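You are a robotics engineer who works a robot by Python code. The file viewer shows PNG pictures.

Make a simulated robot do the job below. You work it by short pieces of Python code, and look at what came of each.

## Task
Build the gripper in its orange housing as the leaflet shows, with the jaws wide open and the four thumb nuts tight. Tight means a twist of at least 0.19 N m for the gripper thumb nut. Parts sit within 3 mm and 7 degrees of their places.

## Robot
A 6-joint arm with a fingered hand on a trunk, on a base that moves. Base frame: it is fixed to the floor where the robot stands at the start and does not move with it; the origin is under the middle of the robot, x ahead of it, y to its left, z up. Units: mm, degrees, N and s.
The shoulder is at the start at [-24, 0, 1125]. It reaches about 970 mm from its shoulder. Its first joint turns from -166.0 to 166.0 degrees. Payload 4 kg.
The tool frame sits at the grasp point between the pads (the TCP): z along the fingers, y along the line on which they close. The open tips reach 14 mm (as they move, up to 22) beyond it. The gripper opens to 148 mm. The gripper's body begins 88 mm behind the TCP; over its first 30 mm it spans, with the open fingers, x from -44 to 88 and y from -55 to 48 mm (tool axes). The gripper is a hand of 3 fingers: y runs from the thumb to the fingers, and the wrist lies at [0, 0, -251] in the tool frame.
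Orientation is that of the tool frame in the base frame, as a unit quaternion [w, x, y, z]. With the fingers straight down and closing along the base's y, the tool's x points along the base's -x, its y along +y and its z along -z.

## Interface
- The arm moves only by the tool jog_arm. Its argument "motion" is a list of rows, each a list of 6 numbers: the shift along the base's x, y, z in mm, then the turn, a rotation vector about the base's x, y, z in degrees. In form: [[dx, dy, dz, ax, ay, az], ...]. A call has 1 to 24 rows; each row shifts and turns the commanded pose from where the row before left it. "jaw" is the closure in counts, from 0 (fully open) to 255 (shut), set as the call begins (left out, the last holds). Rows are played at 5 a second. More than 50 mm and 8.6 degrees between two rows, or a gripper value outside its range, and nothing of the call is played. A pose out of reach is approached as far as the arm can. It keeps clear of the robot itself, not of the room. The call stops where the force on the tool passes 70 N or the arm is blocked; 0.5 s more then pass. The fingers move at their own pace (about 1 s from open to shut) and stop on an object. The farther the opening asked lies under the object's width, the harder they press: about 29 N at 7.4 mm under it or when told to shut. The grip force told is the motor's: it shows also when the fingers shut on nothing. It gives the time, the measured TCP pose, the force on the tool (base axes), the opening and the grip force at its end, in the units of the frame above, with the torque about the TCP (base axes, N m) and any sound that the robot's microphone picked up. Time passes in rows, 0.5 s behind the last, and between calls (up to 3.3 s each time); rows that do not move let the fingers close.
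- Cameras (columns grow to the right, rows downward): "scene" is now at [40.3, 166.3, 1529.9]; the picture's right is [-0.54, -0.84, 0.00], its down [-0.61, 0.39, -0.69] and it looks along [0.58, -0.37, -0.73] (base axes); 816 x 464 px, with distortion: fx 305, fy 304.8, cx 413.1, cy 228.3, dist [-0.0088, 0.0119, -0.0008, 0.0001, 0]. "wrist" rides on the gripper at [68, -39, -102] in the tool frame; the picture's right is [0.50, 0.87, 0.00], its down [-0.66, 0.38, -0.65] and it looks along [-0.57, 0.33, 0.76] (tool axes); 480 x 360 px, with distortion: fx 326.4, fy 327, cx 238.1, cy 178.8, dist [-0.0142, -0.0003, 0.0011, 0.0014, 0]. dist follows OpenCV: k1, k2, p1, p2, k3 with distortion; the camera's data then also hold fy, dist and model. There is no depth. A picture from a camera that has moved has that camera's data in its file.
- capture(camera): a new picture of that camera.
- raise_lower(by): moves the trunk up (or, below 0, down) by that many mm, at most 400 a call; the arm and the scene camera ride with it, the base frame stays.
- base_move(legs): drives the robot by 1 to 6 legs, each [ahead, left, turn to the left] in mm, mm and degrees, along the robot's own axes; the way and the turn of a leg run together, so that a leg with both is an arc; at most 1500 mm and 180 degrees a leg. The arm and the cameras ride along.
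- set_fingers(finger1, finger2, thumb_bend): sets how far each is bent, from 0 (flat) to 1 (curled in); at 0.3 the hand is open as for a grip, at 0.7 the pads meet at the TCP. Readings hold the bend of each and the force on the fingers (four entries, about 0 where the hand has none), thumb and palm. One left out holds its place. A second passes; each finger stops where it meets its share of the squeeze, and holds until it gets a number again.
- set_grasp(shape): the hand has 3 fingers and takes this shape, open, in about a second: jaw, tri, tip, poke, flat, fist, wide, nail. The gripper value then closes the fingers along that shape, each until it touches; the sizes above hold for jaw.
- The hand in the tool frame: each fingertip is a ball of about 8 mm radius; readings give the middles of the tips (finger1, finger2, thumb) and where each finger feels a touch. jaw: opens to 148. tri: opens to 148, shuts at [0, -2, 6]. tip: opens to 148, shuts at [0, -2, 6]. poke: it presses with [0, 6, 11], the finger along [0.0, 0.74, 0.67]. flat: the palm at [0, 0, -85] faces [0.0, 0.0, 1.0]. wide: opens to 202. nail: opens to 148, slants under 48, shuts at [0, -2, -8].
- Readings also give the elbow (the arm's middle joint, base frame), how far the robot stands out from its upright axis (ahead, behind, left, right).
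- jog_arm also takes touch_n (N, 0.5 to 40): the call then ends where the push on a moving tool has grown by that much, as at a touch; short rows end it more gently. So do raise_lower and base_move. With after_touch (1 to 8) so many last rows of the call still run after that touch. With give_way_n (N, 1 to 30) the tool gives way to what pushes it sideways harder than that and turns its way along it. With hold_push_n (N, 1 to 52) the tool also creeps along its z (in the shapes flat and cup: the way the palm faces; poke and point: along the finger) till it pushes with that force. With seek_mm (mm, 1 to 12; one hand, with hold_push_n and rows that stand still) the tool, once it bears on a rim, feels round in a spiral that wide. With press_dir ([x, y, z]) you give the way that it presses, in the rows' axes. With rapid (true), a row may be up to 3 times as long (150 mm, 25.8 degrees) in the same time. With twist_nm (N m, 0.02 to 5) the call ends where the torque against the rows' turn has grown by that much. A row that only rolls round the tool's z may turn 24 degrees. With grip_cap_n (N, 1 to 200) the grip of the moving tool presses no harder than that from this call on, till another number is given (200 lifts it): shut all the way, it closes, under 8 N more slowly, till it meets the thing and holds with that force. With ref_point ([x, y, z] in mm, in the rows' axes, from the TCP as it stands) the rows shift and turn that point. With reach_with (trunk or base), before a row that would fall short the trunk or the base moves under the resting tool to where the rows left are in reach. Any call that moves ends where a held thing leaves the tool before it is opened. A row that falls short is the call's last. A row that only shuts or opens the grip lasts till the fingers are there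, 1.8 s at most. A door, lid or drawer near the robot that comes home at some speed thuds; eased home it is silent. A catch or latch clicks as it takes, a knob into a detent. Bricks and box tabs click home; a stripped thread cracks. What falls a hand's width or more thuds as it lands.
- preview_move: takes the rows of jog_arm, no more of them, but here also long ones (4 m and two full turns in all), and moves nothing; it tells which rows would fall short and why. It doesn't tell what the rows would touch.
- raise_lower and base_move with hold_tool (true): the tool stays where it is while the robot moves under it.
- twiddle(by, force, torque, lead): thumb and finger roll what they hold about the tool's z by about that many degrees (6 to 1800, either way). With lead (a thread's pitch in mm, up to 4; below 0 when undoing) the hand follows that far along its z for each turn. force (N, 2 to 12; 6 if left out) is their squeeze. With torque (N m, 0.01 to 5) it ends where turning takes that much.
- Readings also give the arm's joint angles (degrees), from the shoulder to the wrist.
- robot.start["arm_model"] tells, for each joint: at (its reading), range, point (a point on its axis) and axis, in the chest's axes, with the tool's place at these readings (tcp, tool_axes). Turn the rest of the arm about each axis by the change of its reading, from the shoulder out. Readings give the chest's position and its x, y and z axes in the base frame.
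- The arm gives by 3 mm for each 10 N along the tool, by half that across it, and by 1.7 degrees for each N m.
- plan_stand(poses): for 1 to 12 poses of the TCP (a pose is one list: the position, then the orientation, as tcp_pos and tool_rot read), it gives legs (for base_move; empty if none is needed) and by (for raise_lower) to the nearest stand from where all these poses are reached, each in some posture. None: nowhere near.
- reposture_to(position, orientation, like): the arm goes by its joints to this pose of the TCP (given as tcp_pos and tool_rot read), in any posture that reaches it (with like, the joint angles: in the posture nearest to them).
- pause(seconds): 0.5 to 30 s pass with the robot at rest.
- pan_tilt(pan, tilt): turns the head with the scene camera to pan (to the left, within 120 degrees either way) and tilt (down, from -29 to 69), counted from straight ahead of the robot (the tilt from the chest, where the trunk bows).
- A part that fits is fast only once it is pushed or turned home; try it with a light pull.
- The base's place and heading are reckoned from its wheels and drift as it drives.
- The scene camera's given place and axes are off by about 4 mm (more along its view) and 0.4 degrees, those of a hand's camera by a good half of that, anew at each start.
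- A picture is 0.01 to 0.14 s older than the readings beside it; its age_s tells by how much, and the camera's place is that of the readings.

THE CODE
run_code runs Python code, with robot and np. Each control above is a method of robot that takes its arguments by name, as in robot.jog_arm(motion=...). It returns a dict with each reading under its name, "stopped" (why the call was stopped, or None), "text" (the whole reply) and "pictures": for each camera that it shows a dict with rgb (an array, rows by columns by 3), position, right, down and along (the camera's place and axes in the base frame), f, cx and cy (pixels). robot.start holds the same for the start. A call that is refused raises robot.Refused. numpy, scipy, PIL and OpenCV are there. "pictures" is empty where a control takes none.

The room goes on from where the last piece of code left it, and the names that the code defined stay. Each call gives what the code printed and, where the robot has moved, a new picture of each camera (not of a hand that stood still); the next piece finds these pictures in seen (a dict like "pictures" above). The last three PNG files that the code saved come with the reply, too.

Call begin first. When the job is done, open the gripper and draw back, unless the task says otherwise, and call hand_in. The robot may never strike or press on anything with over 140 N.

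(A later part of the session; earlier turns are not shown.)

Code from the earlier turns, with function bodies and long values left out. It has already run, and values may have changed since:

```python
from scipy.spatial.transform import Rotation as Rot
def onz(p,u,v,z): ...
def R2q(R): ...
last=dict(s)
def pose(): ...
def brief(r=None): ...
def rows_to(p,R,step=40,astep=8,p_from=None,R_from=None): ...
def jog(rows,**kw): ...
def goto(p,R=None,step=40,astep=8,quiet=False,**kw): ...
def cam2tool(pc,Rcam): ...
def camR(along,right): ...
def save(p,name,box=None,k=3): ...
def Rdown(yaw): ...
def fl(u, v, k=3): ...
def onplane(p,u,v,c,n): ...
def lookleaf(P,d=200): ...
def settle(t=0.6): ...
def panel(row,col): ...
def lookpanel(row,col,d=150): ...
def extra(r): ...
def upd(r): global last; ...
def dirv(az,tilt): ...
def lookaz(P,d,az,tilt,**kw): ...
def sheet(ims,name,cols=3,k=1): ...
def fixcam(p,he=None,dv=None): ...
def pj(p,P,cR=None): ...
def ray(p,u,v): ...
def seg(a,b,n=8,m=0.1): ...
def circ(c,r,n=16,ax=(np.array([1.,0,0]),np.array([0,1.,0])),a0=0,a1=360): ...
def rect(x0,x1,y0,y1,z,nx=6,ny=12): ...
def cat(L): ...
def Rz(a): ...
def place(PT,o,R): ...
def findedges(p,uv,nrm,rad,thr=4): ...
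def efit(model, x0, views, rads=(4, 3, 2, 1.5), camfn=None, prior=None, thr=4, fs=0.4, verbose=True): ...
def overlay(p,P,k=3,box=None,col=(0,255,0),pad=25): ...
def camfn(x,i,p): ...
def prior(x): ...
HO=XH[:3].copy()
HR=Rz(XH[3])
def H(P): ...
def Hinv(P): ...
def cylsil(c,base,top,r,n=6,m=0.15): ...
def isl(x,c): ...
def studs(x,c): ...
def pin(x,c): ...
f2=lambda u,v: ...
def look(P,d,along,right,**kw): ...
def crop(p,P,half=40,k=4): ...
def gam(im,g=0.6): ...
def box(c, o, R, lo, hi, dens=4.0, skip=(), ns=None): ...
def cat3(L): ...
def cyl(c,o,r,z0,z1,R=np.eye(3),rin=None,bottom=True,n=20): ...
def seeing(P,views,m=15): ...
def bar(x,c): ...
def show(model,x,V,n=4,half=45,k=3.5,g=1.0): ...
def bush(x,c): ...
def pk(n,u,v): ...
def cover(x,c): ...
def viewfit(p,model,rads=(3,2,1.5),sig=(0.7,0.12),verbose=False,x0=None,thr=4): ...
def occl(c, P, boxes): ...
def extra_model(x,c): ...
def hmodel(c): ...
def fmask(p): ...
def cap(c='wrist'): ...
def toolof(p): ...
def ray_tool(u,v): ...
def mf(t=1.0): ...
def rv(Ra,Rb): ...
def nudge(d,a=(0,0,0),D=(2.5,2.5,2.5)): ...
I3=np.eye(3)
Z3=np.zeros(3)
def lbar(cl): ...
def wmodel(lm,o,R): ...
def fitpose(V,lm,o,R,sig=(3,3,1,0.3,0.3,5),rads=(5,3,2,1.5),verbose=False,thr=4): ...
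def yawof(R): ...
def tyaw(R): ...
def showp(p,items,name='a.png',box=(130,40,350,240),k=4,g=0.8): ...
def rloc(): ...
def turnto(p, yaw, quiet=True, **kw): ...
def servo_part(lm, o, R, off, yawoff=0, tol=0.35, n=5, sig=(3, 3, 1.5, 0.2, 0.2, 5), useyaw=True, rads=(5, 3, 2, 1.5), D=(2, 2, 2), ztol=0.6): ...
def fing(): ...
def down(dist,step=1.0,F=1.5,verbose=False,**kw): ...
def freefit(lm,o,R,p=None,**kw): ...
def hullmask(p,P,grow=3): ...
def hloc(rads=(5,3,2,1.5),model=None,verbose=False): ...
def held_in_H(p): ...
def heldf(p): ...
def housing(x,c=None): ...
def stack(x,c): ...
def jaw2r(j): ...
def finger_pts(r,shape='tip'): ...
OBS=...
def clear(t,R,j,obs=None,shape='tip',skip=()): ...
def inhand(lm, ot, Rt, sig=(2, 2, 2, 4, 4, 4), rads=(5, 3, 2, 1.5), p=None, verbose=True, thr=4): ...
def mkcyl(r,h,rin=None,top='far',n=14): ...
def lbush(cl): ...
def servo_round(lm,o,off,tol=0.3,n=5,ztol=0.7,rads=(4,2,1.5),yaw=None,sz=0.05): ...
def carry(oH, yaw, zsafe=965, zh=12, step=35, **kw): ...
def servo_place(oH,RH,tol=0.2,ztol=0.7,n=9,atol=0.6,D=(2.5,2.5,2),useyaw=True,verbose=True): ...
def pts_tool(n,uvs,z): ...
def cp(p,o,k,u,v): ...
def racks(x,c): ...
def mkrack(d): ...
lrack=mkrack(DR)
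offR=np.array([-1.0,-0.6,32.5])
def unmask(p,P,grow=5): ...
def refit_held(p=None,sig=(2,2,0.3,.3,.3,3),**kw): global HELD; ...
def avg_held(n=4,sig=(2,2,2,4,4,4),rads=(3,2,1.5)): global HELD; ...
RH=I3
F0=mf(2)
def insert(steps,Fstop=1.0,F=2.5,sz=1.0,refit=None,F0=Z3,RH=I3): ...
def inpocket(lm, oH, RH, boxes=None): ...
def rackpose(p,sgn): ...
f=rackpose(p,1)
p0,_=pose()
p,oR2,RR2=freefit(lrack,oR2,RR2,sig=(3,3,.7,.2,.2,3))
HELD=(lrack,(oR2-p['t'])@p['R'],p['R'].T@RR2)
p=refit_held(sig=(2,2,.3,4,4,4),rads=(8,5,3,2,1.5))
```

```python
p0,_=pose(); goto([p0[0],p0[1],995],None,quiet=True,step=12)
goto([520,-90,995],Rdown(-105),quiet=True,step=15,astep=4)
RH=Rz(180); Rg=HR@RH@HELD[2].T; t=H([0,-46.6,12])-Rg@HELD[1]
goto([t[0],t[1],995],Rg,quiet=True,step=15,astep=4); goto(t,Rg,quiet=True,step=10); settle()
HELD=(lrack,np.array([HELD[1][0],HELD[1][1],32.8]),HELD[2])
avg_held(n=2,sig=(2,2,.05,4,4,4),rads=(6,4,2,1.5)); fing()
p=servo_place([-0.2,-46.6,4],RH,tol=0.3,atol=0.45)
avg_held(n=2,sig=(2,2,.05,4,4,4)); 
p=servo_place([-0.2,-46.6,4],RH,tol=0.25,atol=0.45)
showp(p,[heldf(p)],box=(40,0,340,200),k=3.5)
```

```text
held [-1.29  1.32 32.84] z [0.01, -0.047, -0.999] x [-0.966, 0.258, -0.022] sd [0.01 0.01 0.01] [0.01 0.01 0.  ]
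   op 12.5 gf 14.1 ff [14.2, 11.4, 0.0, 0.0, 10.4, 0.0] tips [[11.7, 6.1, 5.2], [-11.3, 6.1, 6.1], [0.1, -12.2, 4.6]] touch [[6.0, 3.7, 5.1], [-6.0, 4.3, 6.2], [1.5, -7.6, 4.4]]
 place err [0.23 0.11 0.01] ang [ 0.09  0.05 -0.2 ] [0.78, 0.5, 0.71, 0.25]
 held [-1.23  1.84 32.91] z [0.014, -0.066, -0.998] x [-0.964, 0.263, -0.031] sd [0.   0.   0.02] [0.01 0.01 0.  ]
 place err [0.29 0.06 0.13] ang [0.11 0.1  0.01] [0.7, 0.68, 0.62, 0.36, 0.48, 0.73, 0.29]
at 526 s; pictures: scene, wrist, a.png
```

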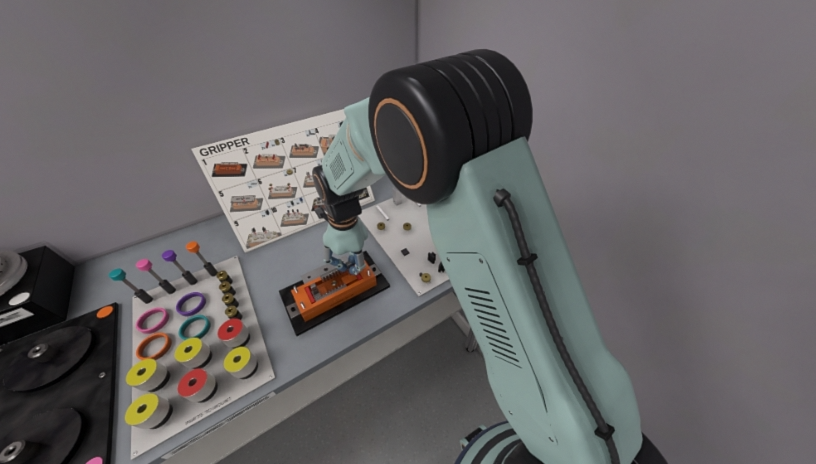

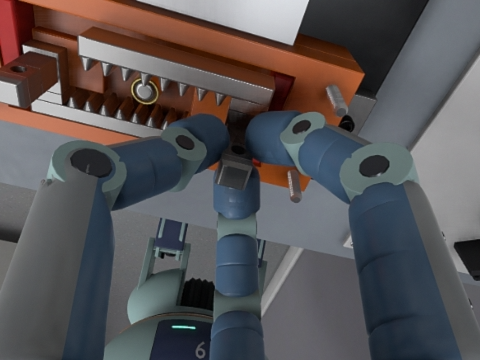

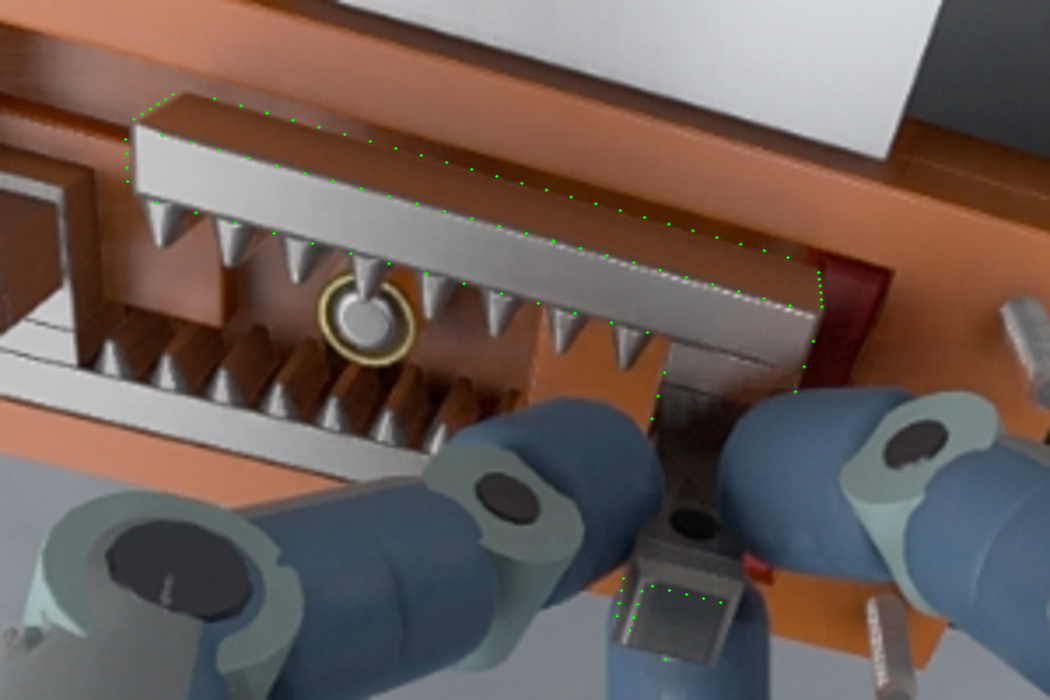

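```python
avg_held(n=2,sig=(2,2,.05,4,4,4)); p=hloc(); o,R=held_in_H(p); print(o,rv(R,RH))
if abs(o[0]+0.3)>0.45 or abs(o[1]+46.5)>0.6 or abs(rv(R,RH)[2])>0.45:
    p=servo_place([-0.3,-46.6,3],RH,tol=0.4,atol=0.7,n=3); avg_held(n=2,sig=(2,2,.05,4,4,4)); p=hloc(); o,R=held_in_H(p); print(o,rv(R,RH))
F0=mf(2)
p=insert([3,2,2,2,2,2,2,2,2,1,1],Fstop=0.9,F0=F0,RH=RH)
showp(p,[heldf(p)],box=(40,0,340,200),k=3)
```

```text
held [-1.53  2.18 32.97] z [0.025, -0.074, -0.997] x [-0.964, 0.263, -0.043] sd [0.   0.01 0.02] [0.01 0.01 0.  ]
[ -0.85 -46.91   3.85] [-0.36  0.62  0.05]
 place err [ 0.16 -0.14  0.02] ang [-0.06 -0.43  0.  ] [0.64, 0.21]
 held [-1.52  1.93 33.01] z [0.025, -0.062, -0.998] x [-0.964, 0.262, -0.04] sd [0.01 0.   0.01] [0.01 0.04 0.  ]
[ -0.4  -46.23   2.9 ] [ 0.65  0.27 -0.02]
  part [ -0.31 -46.22   0.14] [ 0.64  0.13 -0.  ] F [ 0.25  0.   -0.14] T [-0.02, 0.01, 0.04]
  part [ -0.21 -46.17  -1.58] [ 0.65  0.22 -0.05] F [0.47 0.02 0.16] T [-0.06, 0.0, 0.02]
  part [ -0.15 -46.19  -3.42] [ 0.63  0.17 -0.04] F [ 0.3   0.16 -0.1 ] T [0.0, 0.01, 0.02]
  part [ -0.03 -46.18  -6.2 ] [ 0.57  0.23 -0.01] F [ 0.33 -0.05  0.1 ] T [-0.03, 0.02, 0.0]
  part [ -0.45 -46.98  -7.99] [0.56 0.21 0.  ] F [0.   0.09 0.22] T [0.0, -0.03, 0.02]
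  part [ -0.01 -45.89  -9.36] [ 0.67  0.23 -0.02] F [-0.04  0.21 -0.05] T [0.04, 0.06, -0.02]
  part [ -0.54 -46.26 -11.27] [ 0.33 -0.06  0.09] F [0.66 1.51 0.38] T [-0.01, 0.01, 0.08]
  part [  0.19 -45.97 -13.22] [ 0.36 -0.14  0.07] F [0.3  1.21 1.18] T [-0.02, -0.01, 0.06]
at 545 s; pictures: scene, wrist, a.png
```

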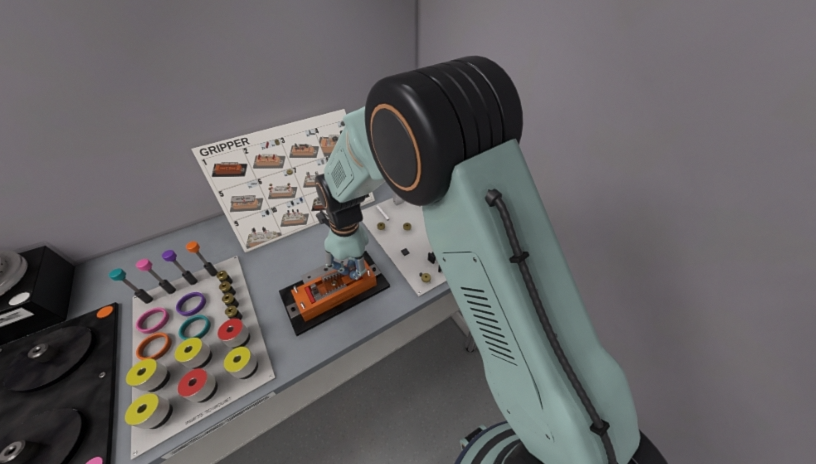

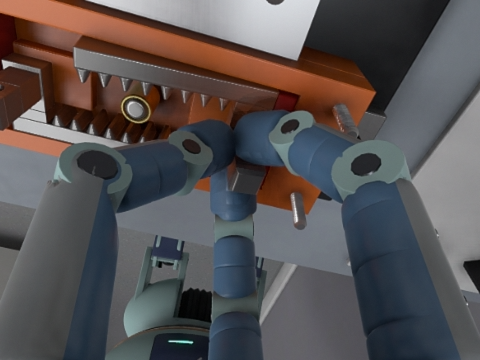

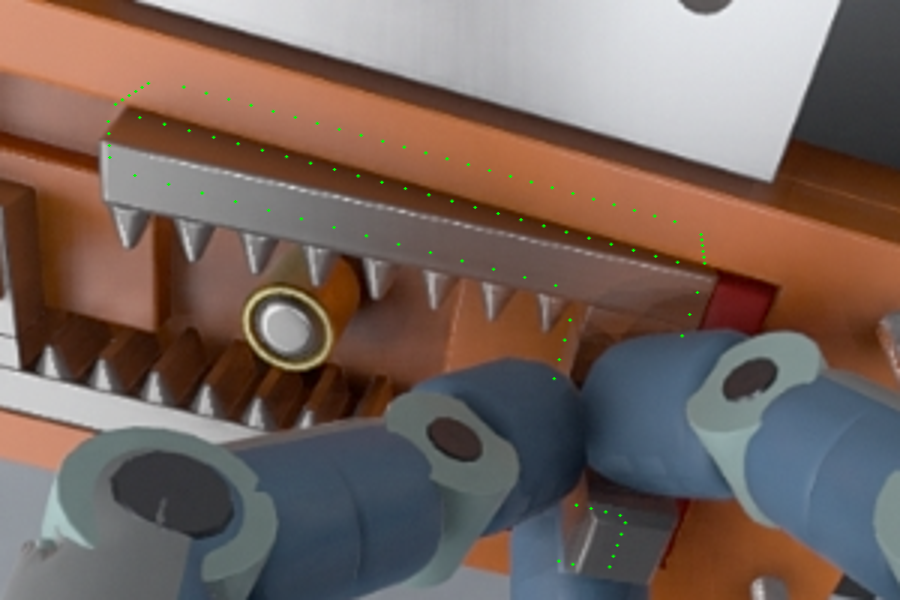

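```python
fing()
p=hloc()
o0=np.array([0,-46.5,-13.]); R0=Rot.from_euler('x',5,degrees=True).as_matrix()@RH
best=None
for ax in (4,7,10):
    R0=Rot.from_euler('x',ax,degrees=True).as_matrix()@RH
    o,R=fitpose(p,inpocket(lrack,o0,R0),H(o0),HR@R0,sig=(2,2,3,5,4,2),rads=(8,6,4,2,1.5),verbose=True); print(Hinv(o),rv(R,HR@RH))
showp(p,[wmodel(inpocket(lrack,o0,R0),o,R)],box=(40,0,340,200),k=3.5)
```

```text
op 11.2 gf 13.8 ff [16.1, 15.5, 0.1, 0.0, 3.1, 0.0] tips [[9.0, 2.5, 4.2], [-12.4, 5.1, 6.1], [0.1, -9.0, 3.1]] touch [[4.6, 2.7, 6.2], [-7.8, 4.7, 5.7], [1.9, -2.9, 4.2]]
  med|res| [0.12] n [64]
[ -0.75 -45.75 -14.36] [ 8.45 -1.78 -0.68]
  med|res| [0.14] n [67]
[ -0.68 -45.67 -14.44] [ 8.59 -1.99 -0.77]
  med|res| [0.15] n [69]
[ -0.65 -45.63 -14.44] [ 8.66 -2.06 -0.8 ]
at 545 s; pictures: a.png
```

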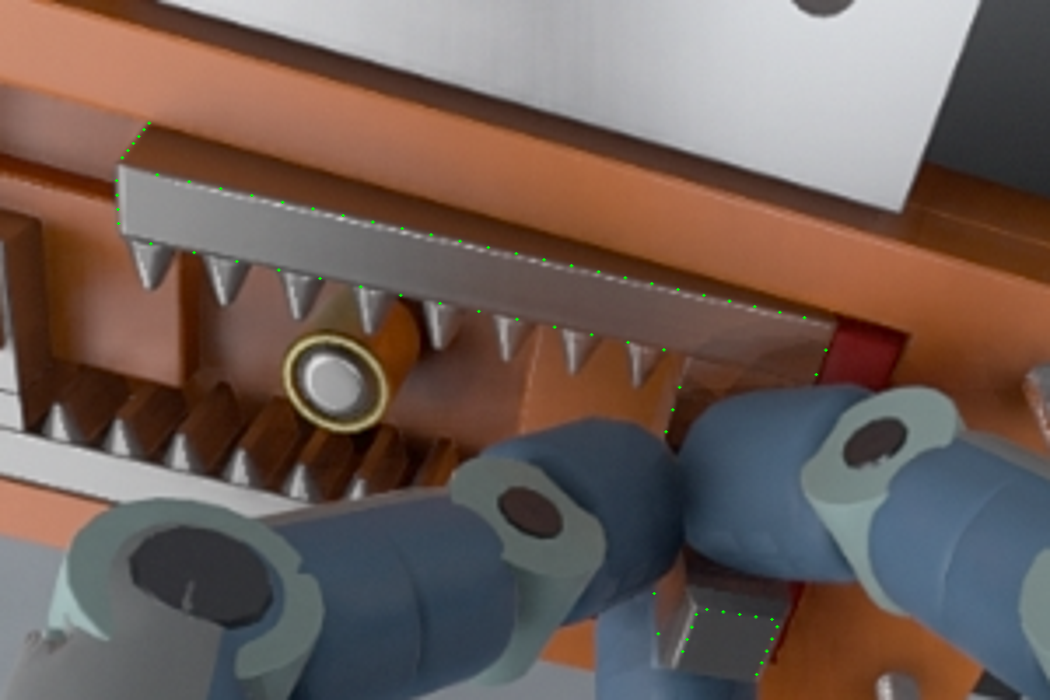

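```python
r=jog([[0]*6]*8,grip_cap_n=3); fing()
r=jog([[0]*6]*8,jaw=205); settle(); HELD=None; fing(); print(mf())
jog([[0,0,8,0,0,0]]*4,touch_n=4); jog([[0,0,0,0,0,0]]*2,jaw=120); settle()
p=hloc(); f=rackpose(p,-1); g=rackpose(p,1)
showp(p,[f,g],box=(0,0,340,200),k=3)
```

```text
op 13.3 gf 2.9 ff [3.5, 3.4, 0.1, 0.0, 0.1, 0.0] tips [[11.0, 1.3, 4.3], [-12.5, 6.1, 6.4], [0.3, -11.9, 4.1]] touch [[5.6, 3.1, 4.2], [-6.7, 3.7, 6.0], None]
   op 28.5 gf 0.0 ff [0.0, 0.1, 0.0, 0.0, 0.1, 0.0] tips [[19.3, 11.8, 6.2], [-19.8, 11.6, 6.1], [0.1, -23.0, 6.3]] touch [[5.6, 3.1, 4.2], [-6.7, 3.7, 6.0], None]
[-0.27  0.23  0.05]
  med|res| [0.24] n [73]
 rack -1 [  0.02 -47.09 -14.66] [ 1.13 -0.35 -0.54]
  med|res| [0.22] n [69]
 rack 1 [ -0.43  46.42 -15.8 ] [-0.04  0.21 -0.37]
at 554 s; pictures: scene, wrist, a.png
```

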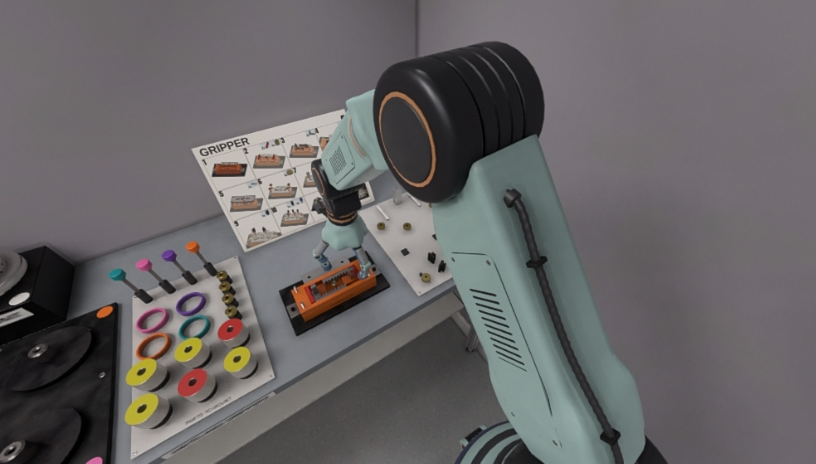

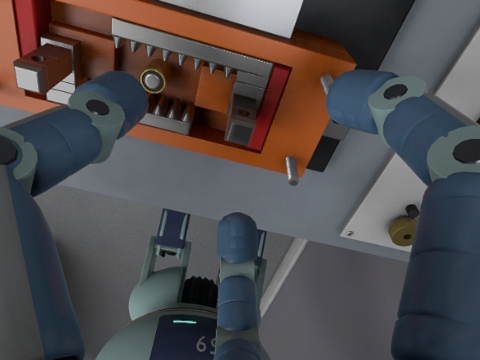

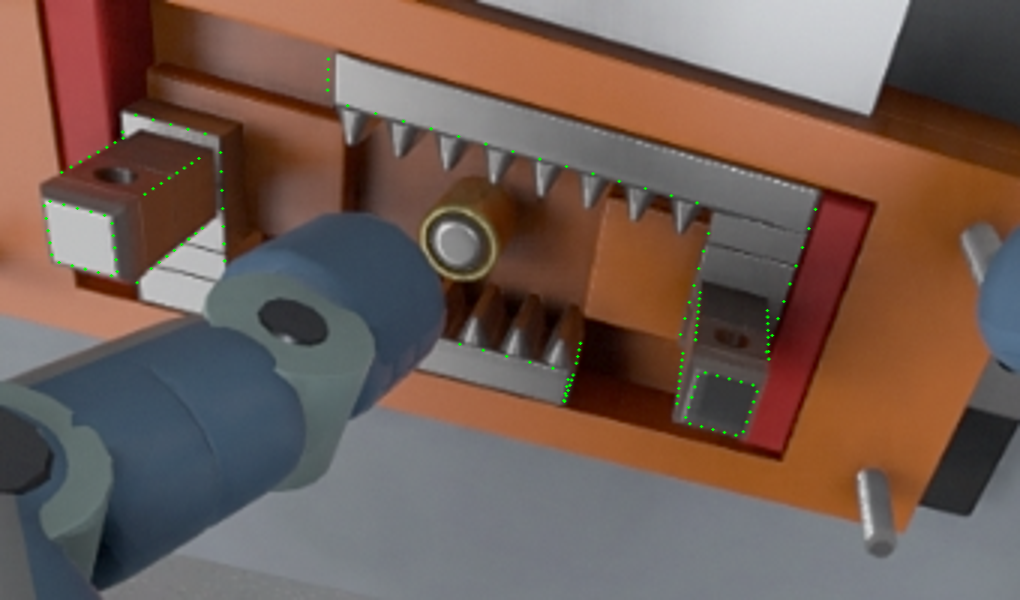

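```python
def survey(specs,P=None,jaw=0):
    P=H([0,0,0]) if P is None else P; V=[]
    p0,_=pose(); goto([p0[0],p0[1],max(p0[2],985)],None,quiet=True,jaw=jaw)
    for az,t,d in specs:
        a,r_=dirv(az,t); pt,R=cam2tool(P-a*d,camR(a,r_))
        tips=np.array([[71,41,14],[-71,41,14],[0,-82,14]])@R.T+pt; assert tips[:,2].min()>ZTOP,tips
        goto(pt,R,quiet=True); settle(); V.append(hloc())
    return V
ZTOP=940
V=survey([(-180,12,235),(-90,25,245),(0,25,240)])
for sgn in(1,-1):
    R0=I3 if sgn>0 else Rz(180); o0=np.array([0,47*sgn,-15.])
    o,R=fitpose(V,inpocket(lrack,o0,R0),H(o0),HR@R0,sig=(1,2,1,2,2,1),rads=(4,2,1.5),verbose=True); print(' rack',sgn,Hinv(o),rv(R,HR@R0))
save(V[0],'a.png',(90,100,390,260),4)
```

```text
med|res| [0.13, 0.24, 0.22] n [75, 71, 76]
 rack 1 [ -0.41  46.27 -15.93] [-0.17  0.09 -0.22]
  med|res| [0.19, 0.16, 0.16] n [74, 63, 75]
 rack -1 [ -0.31 -47.57 -16.14] [-0.04 -0.51 -0.35]
at 563 s; pictures: scene, wrist, a.png
```

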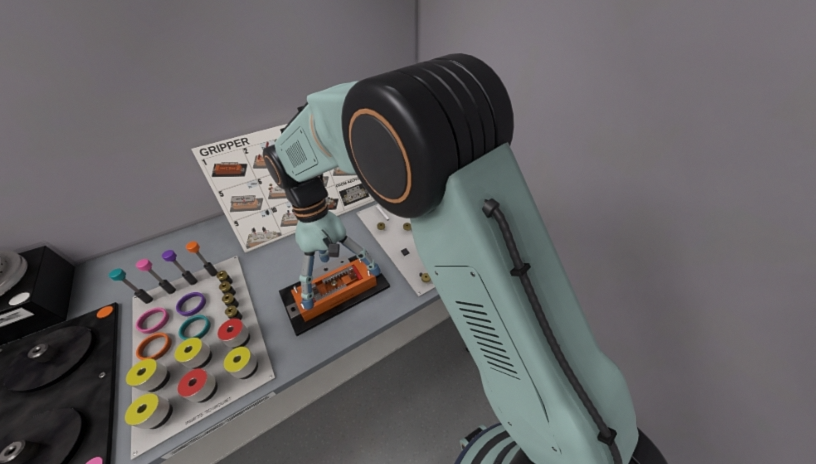

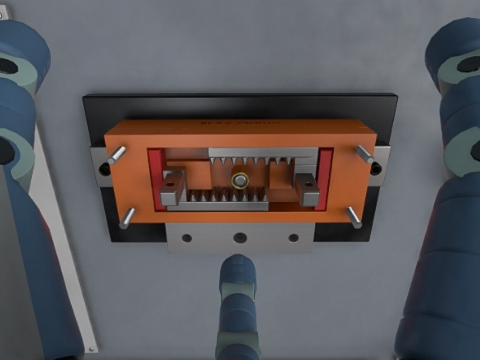

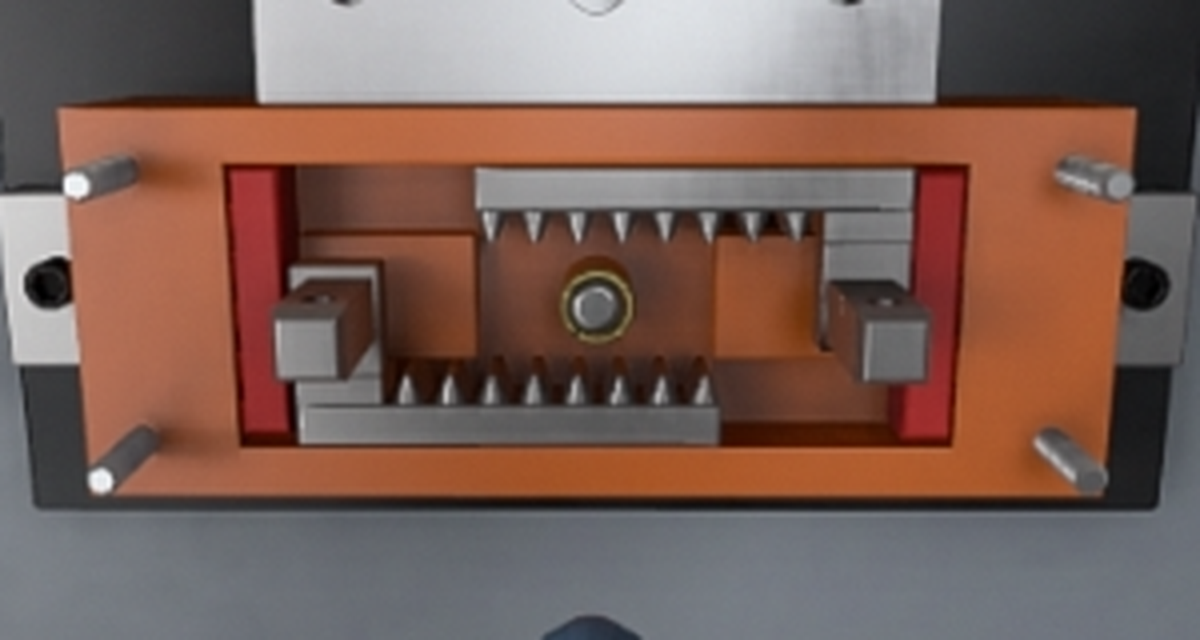

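```python
ZH=HO[2]
def hobs():
    o={'stud%d'%i:('c',*H([sx*24.9,sy*83.8,0])[:2],3,ZH+22) for i,(sx,sy) in enumerate([(1,1),(1,-1),(-1,1),(-1,-1)])}
    o['post1']=('b',*H([0,47,0])[:2],6,6,ZH+28.4);o['post2']=('b',*H([0,-47,0])[:2],6,6,ZH+28.4); o['body']=('b',*HO[:2],36,95,ZH)
    return o
j=198; r_=jaw2r(j); t=H([-0.4,46.27-5.9-8-2.5+r_,27]); print(r_,Hinv(t),clear(t,Rdown(0),j,hobs()),clear(t+[0,4,0],Rdown(0),j,hobs(),skip=('post1',)))
jog([[0]*6]*4,jaw=j)
def servo_tool(tH,Rg,tol=0.4,n=5,ztol=0.7,D=(2,2,2)):
    k=0
    for i in range(n):
        p=hloc(); d=H(tH)-p['t']; a=rv(Rg,p['R']); a=np.where(abs(a)>0.4,a,0)
        if (np.linalg.norm(d[:2])<tol and abs(d[2])<ztol and abs(a).max()<0.7) or i==n-1: break
        k=1 if np.linalg.norm(d)>1.3 else k+1
        nudge(d/min(k,3),a,D)
    print(' tool err',d,a); return p
turnto(t+[0,0,50],0); goto(t+[0,0,20],Rdown(0),quiet=True); settle()
p=servo_tool(Hinv(t)+[0,0,20],Rdown(0))
r=down(20,2.5,2.5); settle(); p=hloc(); print(Hinv(p['t'])); f=rackpose(p,1)
for i in range(6):
    jog([[0,1.0,0,0,0,0]],touch_n=2); F=mf(); p=hloc(); print(Hinv(p['t']),F,last['finger forces'])
    R0=I3;o0=np.array([-0.4,46.6,-16.]); o,R=fitpose(p,inpocket(lrack,o0,R0),H(o0),HR@R0,sig=(.3,2,.1,.3,.3,.3),rads=(4,2,1.5)); print('   ',Hinv(o))
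    if Hinv(o)[1]>47.1 or F[1]<-1.5: break
showp(p,[wmodel(inpocket(lrack,o0,R0),o,R)],box=(0,0,340,200),k=3)
```

```text
24.541176470588233 [-0.4  54.41 27.  ] (2.9, 'post1') (0.0, 'stud0')
 tool err [-0.37  0.02 -0.53] [0. 0. 0.]
[-0.16 54.54 26.71]
  med|res| [0.2] n [60]
 rack 1 [ -0.53  45.97 -14.8 ] [ 0.13 -0.5  -0.27]
[ 0.35 55.33 26.8 ] [ 0.37 -0.01 -0.12] [0.0, 0.1, 0.0, 0.0, 0.0, 0.0]
    [ -0.32  46.19 -15.95]
[-0.   56.73 26.79] [ 0.1  -0.21  0.26] [0.0, 0.1, 0.0, 0.1, 0.2, 0.1]
    [ -0.34  46.24 -15.95]
[-0.11 56.72 26.81] [-0.14 -0.15 -0.03] [0.0, 0.0, 0.0, 0.0, 0.0, 0.0]
    [ -0.43  46.25 -15.95]
[-0.12 58.01 26.77] [ 0.01 -0.73 -0.32] [0.0, 0.0, 0.0, 0.1, 0.5, 0.1]
    [ -0.16  46.75 -15.92]
[ 0.39 58.6  26.95] [-0.02 -0.92 -0.02] [0.0, 0.0, 0.0, 0.0, 0.8, 0.1]
    [ -0.03  47.42 -15.94]
at 584 s; pictures: scene, wrist, a.png
```

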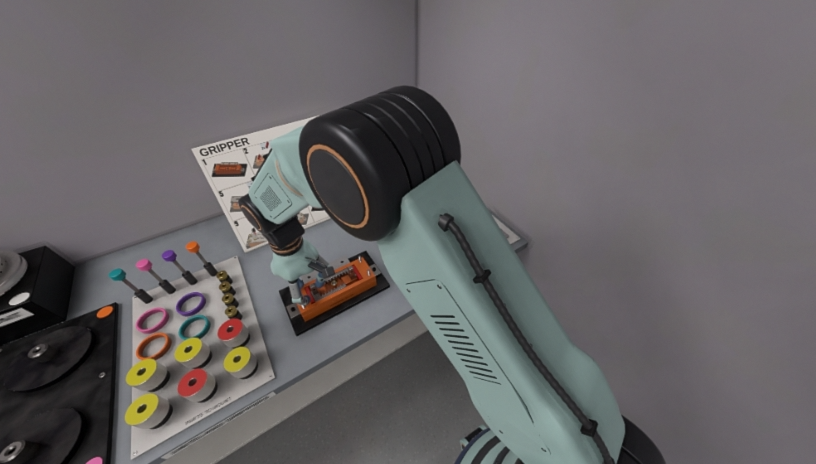

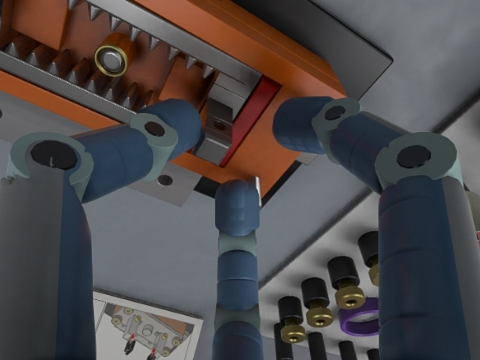

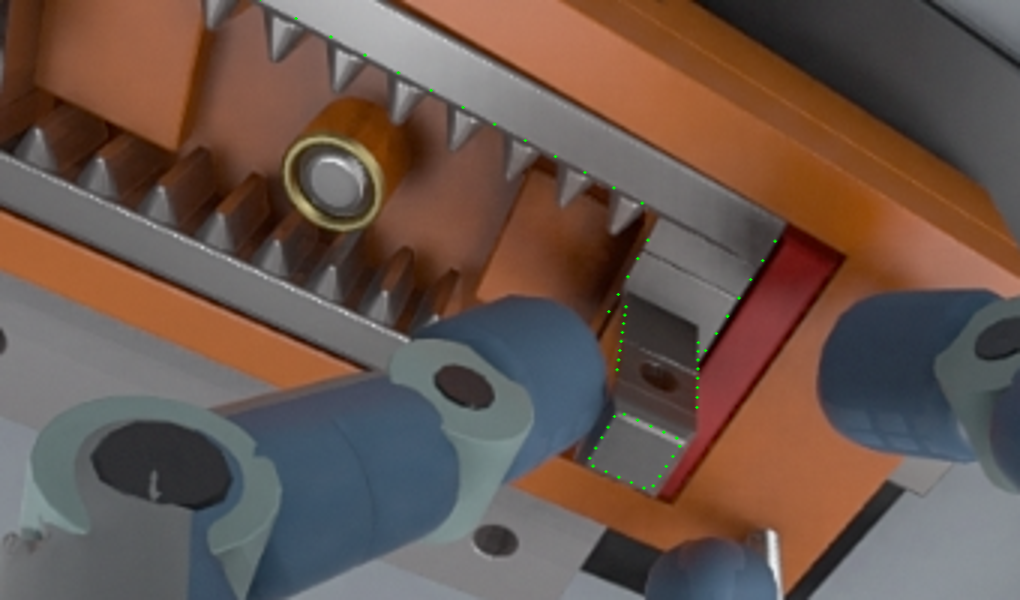

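```python
jog([[0,-3.5,0,0,0,0],[0]*6]+[[0,0,8,0,0,0]]*6)
oG=np.array([574.9,-292.2,871.5])
p0,_=pose(); goto([p0[0],p0[1],975],None,quiet=True,jaw=150)
turnto(oG+[0,0,95],0); goto(oG+[0,0,35],Rdown(0),quiet=True); settle(); G1=rloc()
goto(oG+[0,0,50],Rdown(-90),quiet=True); goto(oG+[0,0,35],Rdown(-90),quiet=True); settle(); G2=rloc()
save(np.hstack([gam(G1['rgb'][40:160,178:298],0.6),gam(G2['rgb'][40:160,178:298],0.6)]),'a.png',k=6)
```

```text
at 595 s; pictures: scene, wrist, a.png
```

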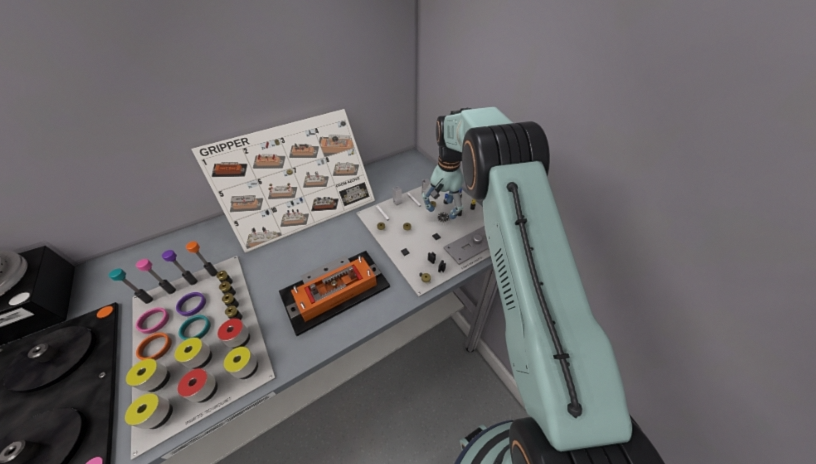

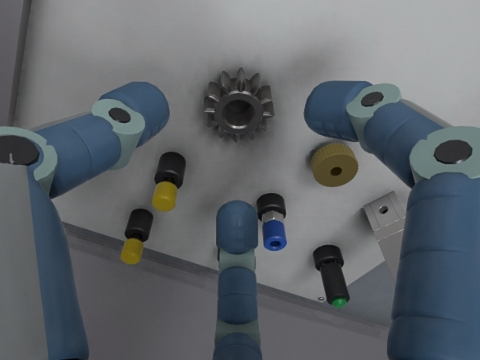

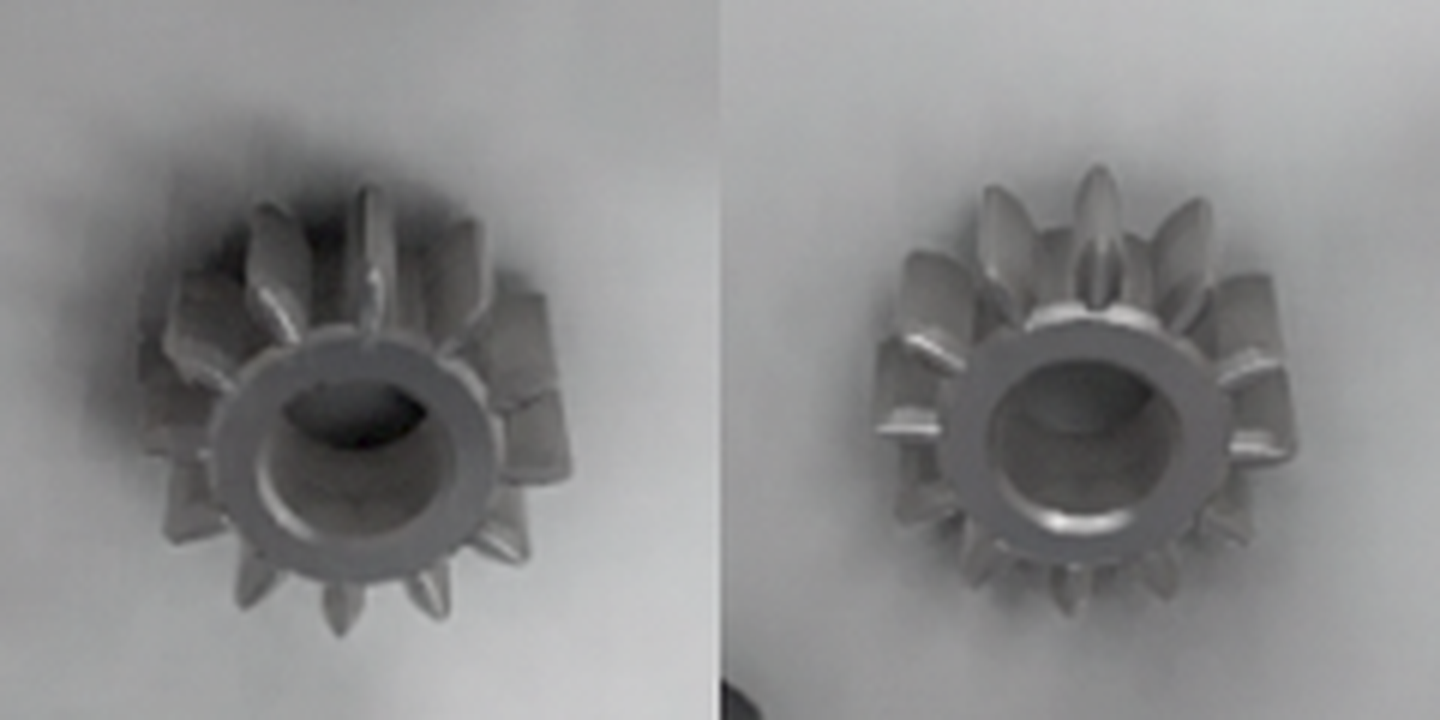

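```python
def mkgear(h=14.5,rh=11.8,rb=7.9,rt=17.35):
    def lm(cl):
        a=np.degrees(np.arctan2(cl[1],cl[0])); L=[circ([0,0,0],rb,20)]
        for k in range(12):
            t=30*k; da=abs((t-a+180)%360-180); e=np.array([np.cos(np.radians(t)),np.sin(np.radians(t)),0]); n=np.array([-e[1],e[0],0]); dz=np.array([0,0,1.])
            def opt(s_,c): return (*s_,np.full(len(s_[0]),bool(c)))
            L.append(opt(circ([0,0,0],rh,2,a0=t+11,a1=t+19),da>80))
            L.append(opt(seg(e*rt-dz*h,e*rt-dz*1.5,4,0.2),40<da<100))
            for s_ in(-1,1):
                L.append(opt(seg(e*15.2+s_*n*1.5-dz*h,e*rt+s_*n*0.35-dz*h,2,0.25),da<20))
                L.append(opt(seg(e*15.2+s_*n*1.5-dz*2.2,e*rt+s_*n*0.3-dz*1.6,2,0.25),da>140))
        return cat3(L)
    return lm
for G,tips in [(G1,[(145,455),(570,478),(340,635)]),(G2,[(878-720,432),(1295-720,455),(1068-720,615)])]:
    Q=[onz(*cp(G,(178,40),6,*t),870.5) for t in tips]; d=Q[1]-Q[0]; print(np.array(Q),np.linalg.norm(d)/2,np.degrees(np.arctan2(d[1],d[0]))%30)
ims=[]
for G in(G1,G2):
    x=efit(lambda x,c: wmodel(mkgear(x[3],x[4],x[5],x[6]),np.array([x[0],x[1],857.2+x[3]]),Rz(x[2]))(c),[574.9,-292.2,26,14.5,11.8,7.9,17.35],[G],rads=(4,3,2,1.5),thr=3); print(x)
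    ims.append(showp(G,[wmodel(mkgear(*x[3:]),np.array([x[0],x[1],857.2+x[3]]),Rz(x[2]))],None,box=(188,55,288,155),k=5,g=0.6))
save(np.hstack(ims),'a.png',k=1)
```

```text
[[ 582.11 -306.4   870.5 ]
 [ 567.06 -276.01  870.5 ]
 [ 589.54 -284.4   870.5 ]] 16.95376070357381 26.35441252212513
[[ 560.22 -300.06  870.5 ]
 [ 590.57 -285.17  870.5 ]
 [ 582.41 -308.02  870.5 ]] 16.903587863328102 26.131671512563475
  med|res| [0.21] n [57]
[ 577.11 -290.14   26.5     9.     11.57    8.14   18.15]
  med|res| [0.21] n [62]
[ 574.83 -292.24   25.98   13.74   12.1     7.27   17.51]
at 595 s; pictures: a.png
```

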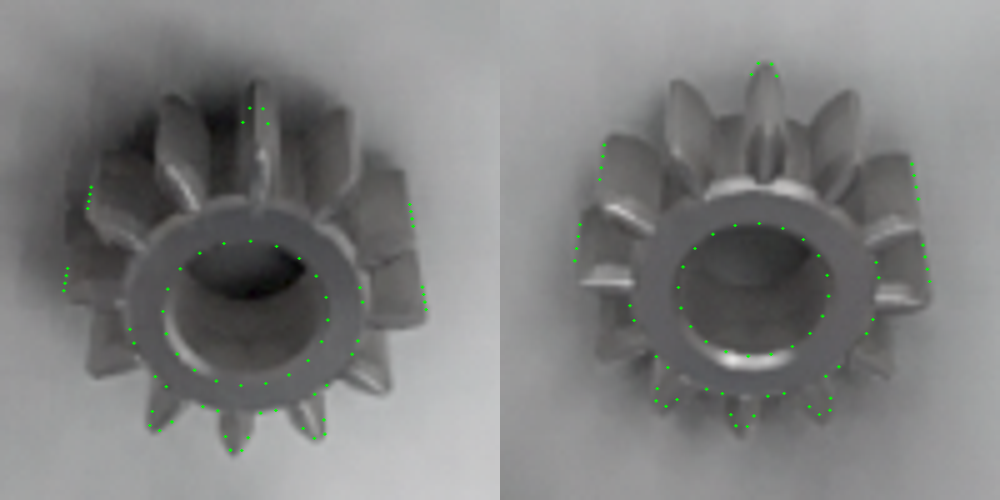

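```python
lgear=mkgear(14.2,11.9,7.8,17.3); FRONT=None
oG=np.array([575,-292.2,871.4]); RG=Rz(-3.8)
del OBS['gear']
print(clear(oG+[0,0,2.8],Rdown(-93.8),180),clear(H([0,0,14]),Rdown(-90),195,hobs(),skip=('body',)),clear(H([0,0,14]),Rdown(-90),182,hobs(),skip=('body',)))
jog([[0]*6]*3,jaw=180)
goto(oG+[0,0,18],Rdown(-93.8),quiet=True); settle()
p,oG,RG=servo_part(lgear,oG,RG,[0,0,14.8],yawoff=-90,sig=(3,3,.2,.1,.1,1.5),tol=0.35,rads=(3,2,1.5))
a=showp(p,[wmodel(lgear,oG,RG)],None,box=(180,65,296,185),k=5,g=0.6)
r=down(12,2,2.5); settle(); brief()
p,oG,RG=freefit(lgear,oG,RG,sig=(3,3,.2,.1,.1,1.5),rads=(3,2,1.5))
b=showp(p,[wmodel(lgear,oG,RG)],None,box=(180,85,296,205),k=5,g=0.6)
save(np.hstack([a,b]),'a.png',k=1)
```

```text
(15.2, 'blue1') (5.1, 'post1') (5.6, 'post1')
 servo [ 574.92 -291.1   871.57] -4.1 d [ 1.28 -0.36 -1.53] a [0. 0. 0.]
 servo [ 575.34 -292.83  871.56] -4.9 d [-0.22  0.41 -0.54] a [ 0.    0.   -0.99]
 servo [ 574.25 -292.48  871.9 ] -4.4 d [ 0.4  -1.06  0.37] a [ 0.   -0.36  0.41]
 servo [ 574.   -291.21  871.92] -4.4 d [-0.92  0.98  1.18] a [0. 0. 0.]
 servo [ 574.23 -292.36  872.09] -4.5 d [ 0.14 -0.07 -1.73] a [0. 0. 0.]
t 605.8 p [ 574.4 -291.3  875.5] z [0.003, -0.003, -1.0] y [0.997, -0.073, 0.003] F [-0.7, 0.8, -0.1] T [-0.01, -0.05, 0.02] op 43.6 gf 0.1 stop None
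 free [ 574.26 -292.68  872.21] -5.4 in tool [-0.43  0.33  4.28] tcp [ 574.4 -291.3  875.5] [ 573.95 -292.21  876.48]
at 606 s; pictures: scene, wrist, a.png
```

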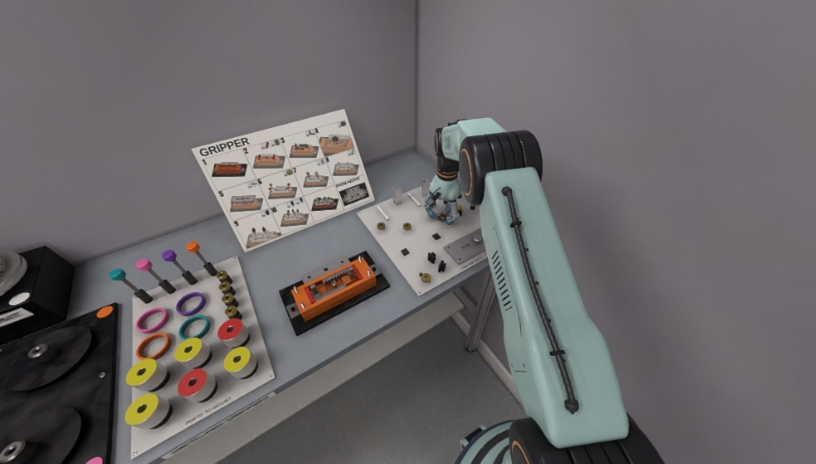

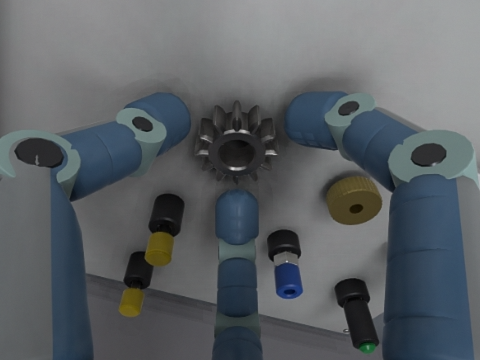

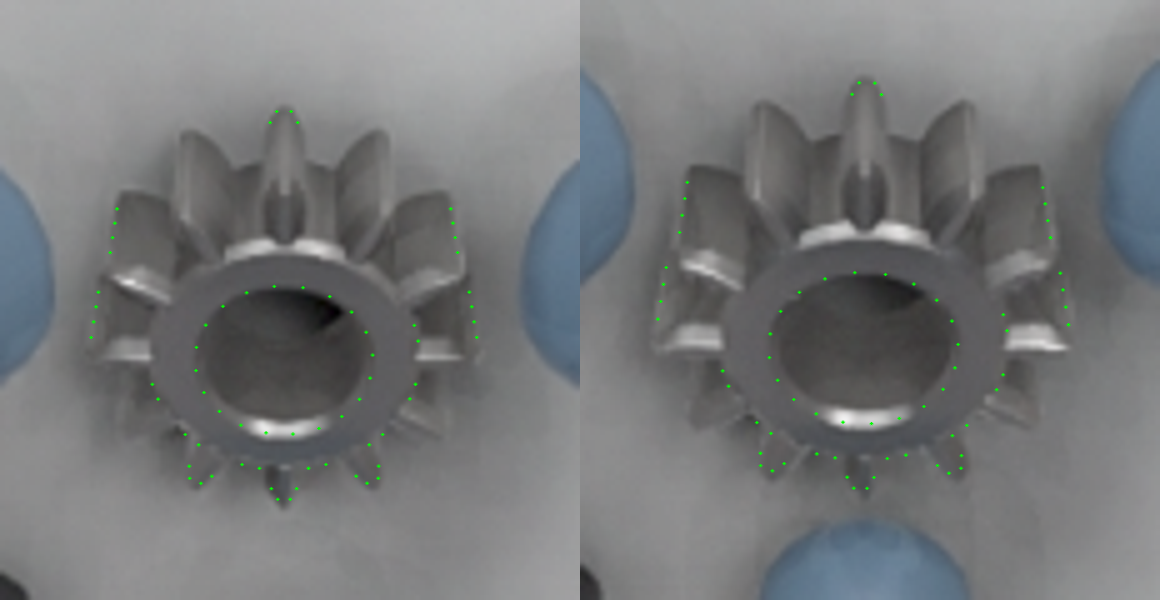

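```python
jog([[0,0,-1.9,0,0,0]]); settle(); 
p,oG,RG=freefit(lgear,np.array([*oG[:2],871.5]),RG,sig=(3,3,.2,.1,.1,1.5),rads=(3,2,1.5))
HELD=(lgear,(oG-p['t'])@p['R'],p['R'].T@RG); F0=mf()
r=jog([[0]*6]*6,jaw=255,grip_cap_n=4); settle(2); fing()
p=refit_held(sig=(1,1,.3,.5,.5,4),rads=(3,2,1.5)); a=showp(p,[heldf(p)],None,box=(180,85,296,205),k=5,g=0.6)
r=jog([[0,0,2,0,0,0]]*6); print(mf(2)-F0); fing()
p=refit_held(sig=(1,1,.3,.5,.5,4),rads=(3,2,1.5)); b=showp(p,[heldf(p)],None,box=(180,85,296,205),k=5,g=0.6)
save(np.hstack([a,b]),'a.png',k=1)
```

```text
free [ 575.18 -291.85  871.63] -5.7 in tool [-0.49  0.32  2.42] tcp [ 574.2 -292.1  874.7] [ 574.89 -291.34  874.05]
   op 31.5 gf 4.0 ff [3.2, 3.2, 0.0, 0.0, 3.1, 0.0] tips [[21.1, 12.1, 5.8], [-20.4, 12.9, 4.6], [0.5, -22.6, 6.4]] touch [[16.2, 10.2, 5.2], [-14.8, 9.6, 4.6], [-0.3, -16.4, 5.8]]
  med|res| [0.44] n [34]
 in hand [-0.63  1.5   2.5 ] rot vs before [0.75 0.05 2.06] part z in tool [-0.002, 0.016, -1.0]
[ 0.03 -0.11 -0.72]
   op 31.5 gf 4.0 ff [3.1, 3.1, 0.0, 0.0, 2.9, 0.0] tips [[21.8, 13.5, 6.3], [-21.0, 12.0, 5.4], [0.5, -22.6, 6.4]] touch [[16.3, 10.1, 6.1], [-15.0, 10.5, 5.9], [0.6, -15.8, 6.7]]
  med|res| [0.39] n [36]
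 in hand [-0.64  1.69  2.74] rot vs before [0.48 0.01 1.89] part z in tool [-0.003, 0.025, -1.0]
at 615 s; pictures: scene, wrist, a.png
```

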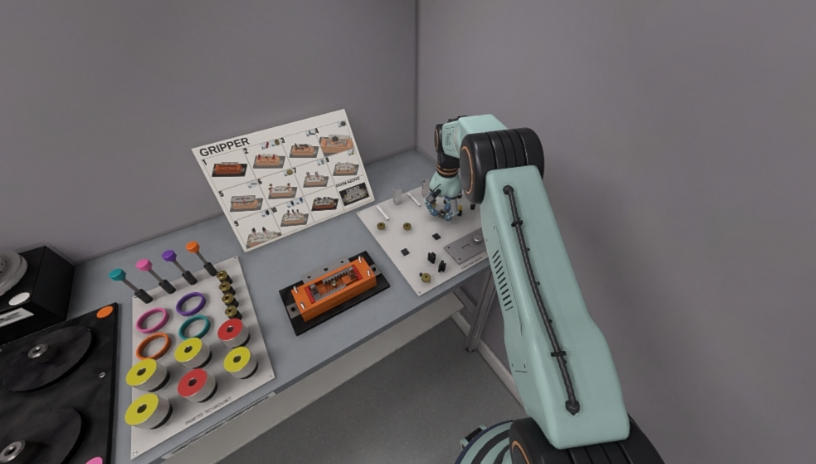

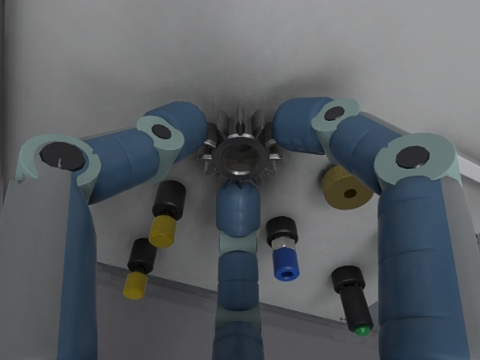

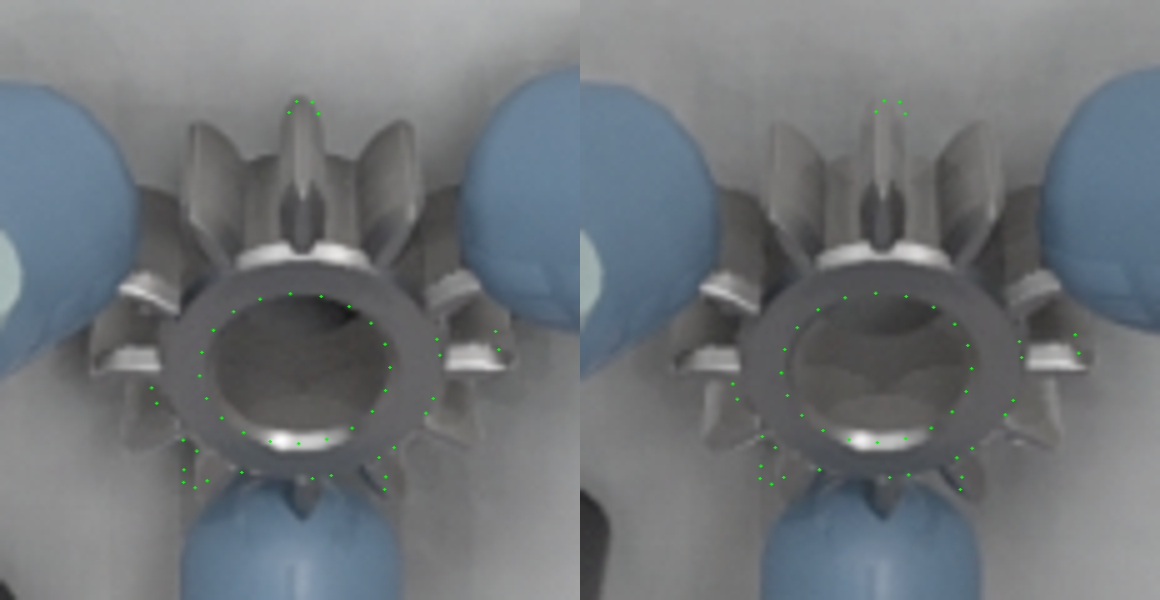

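```python
def tool_z(u,v,z):
    o,r=ray_tool(u,v); return o+r*(z-o[2])/r[2]
def cuv(o,k,u,v): return o[0]+(u+.5)/k-.5,o[1]+(v+.5)/k-.5
Q=np.array([tool_z(*cuv((180,85),5,u,v),z) for u,v,z in [(672-580,365,4.0),(1093-580,362,4.0),(882-580,520,4.0),(883-580,95,16.7)]]); print(Q,(Q[0]+Q[1])/2,(Q[2]+Q[3])/2)
d=Q[1]-Q[0]; print(np.degrees(np.arctan2(d[1],d[0]))%30,np.linalg.norm(d)/2)
c0=(Q[0]+Q[1])/2
HELD=(lgear,np.array([c0[0],c0[1],2.5]),Rdown(0).T@Rz(90))
p=refit_held(sig=(1,1,.2,.3,.3,1),rads=(2,1.5,1.5)); print(HELD[2].round(3))
showp(p,[heldf(p)],box=(180,85,296,205),k=5,g=0.6)
```

```text
[[ -9.42 -12.74   4.  ]
 [  8.21  17.28   4.  ]
 [-15.87  11.14   4.  ]
 [ 14.78  -6.54  16.7 ]] [-0.6   2.27  4.  ] [-0.55  2.3  10.35]
29.58899331663428 17.408966382681836
  med|res| [0.49] n [34]
 in hand [-0.38  2.35  2.38] rot vs before [-0.06 -0.31 -0.  ] part z in tool [0.005, -0.001, -1.0]
[[ 0.    1.    0.01]
 [ 1.   -0.   -0.  ]
 [-0.    0.01 -1.  ]]
at 615 s; pictures: a.png
```

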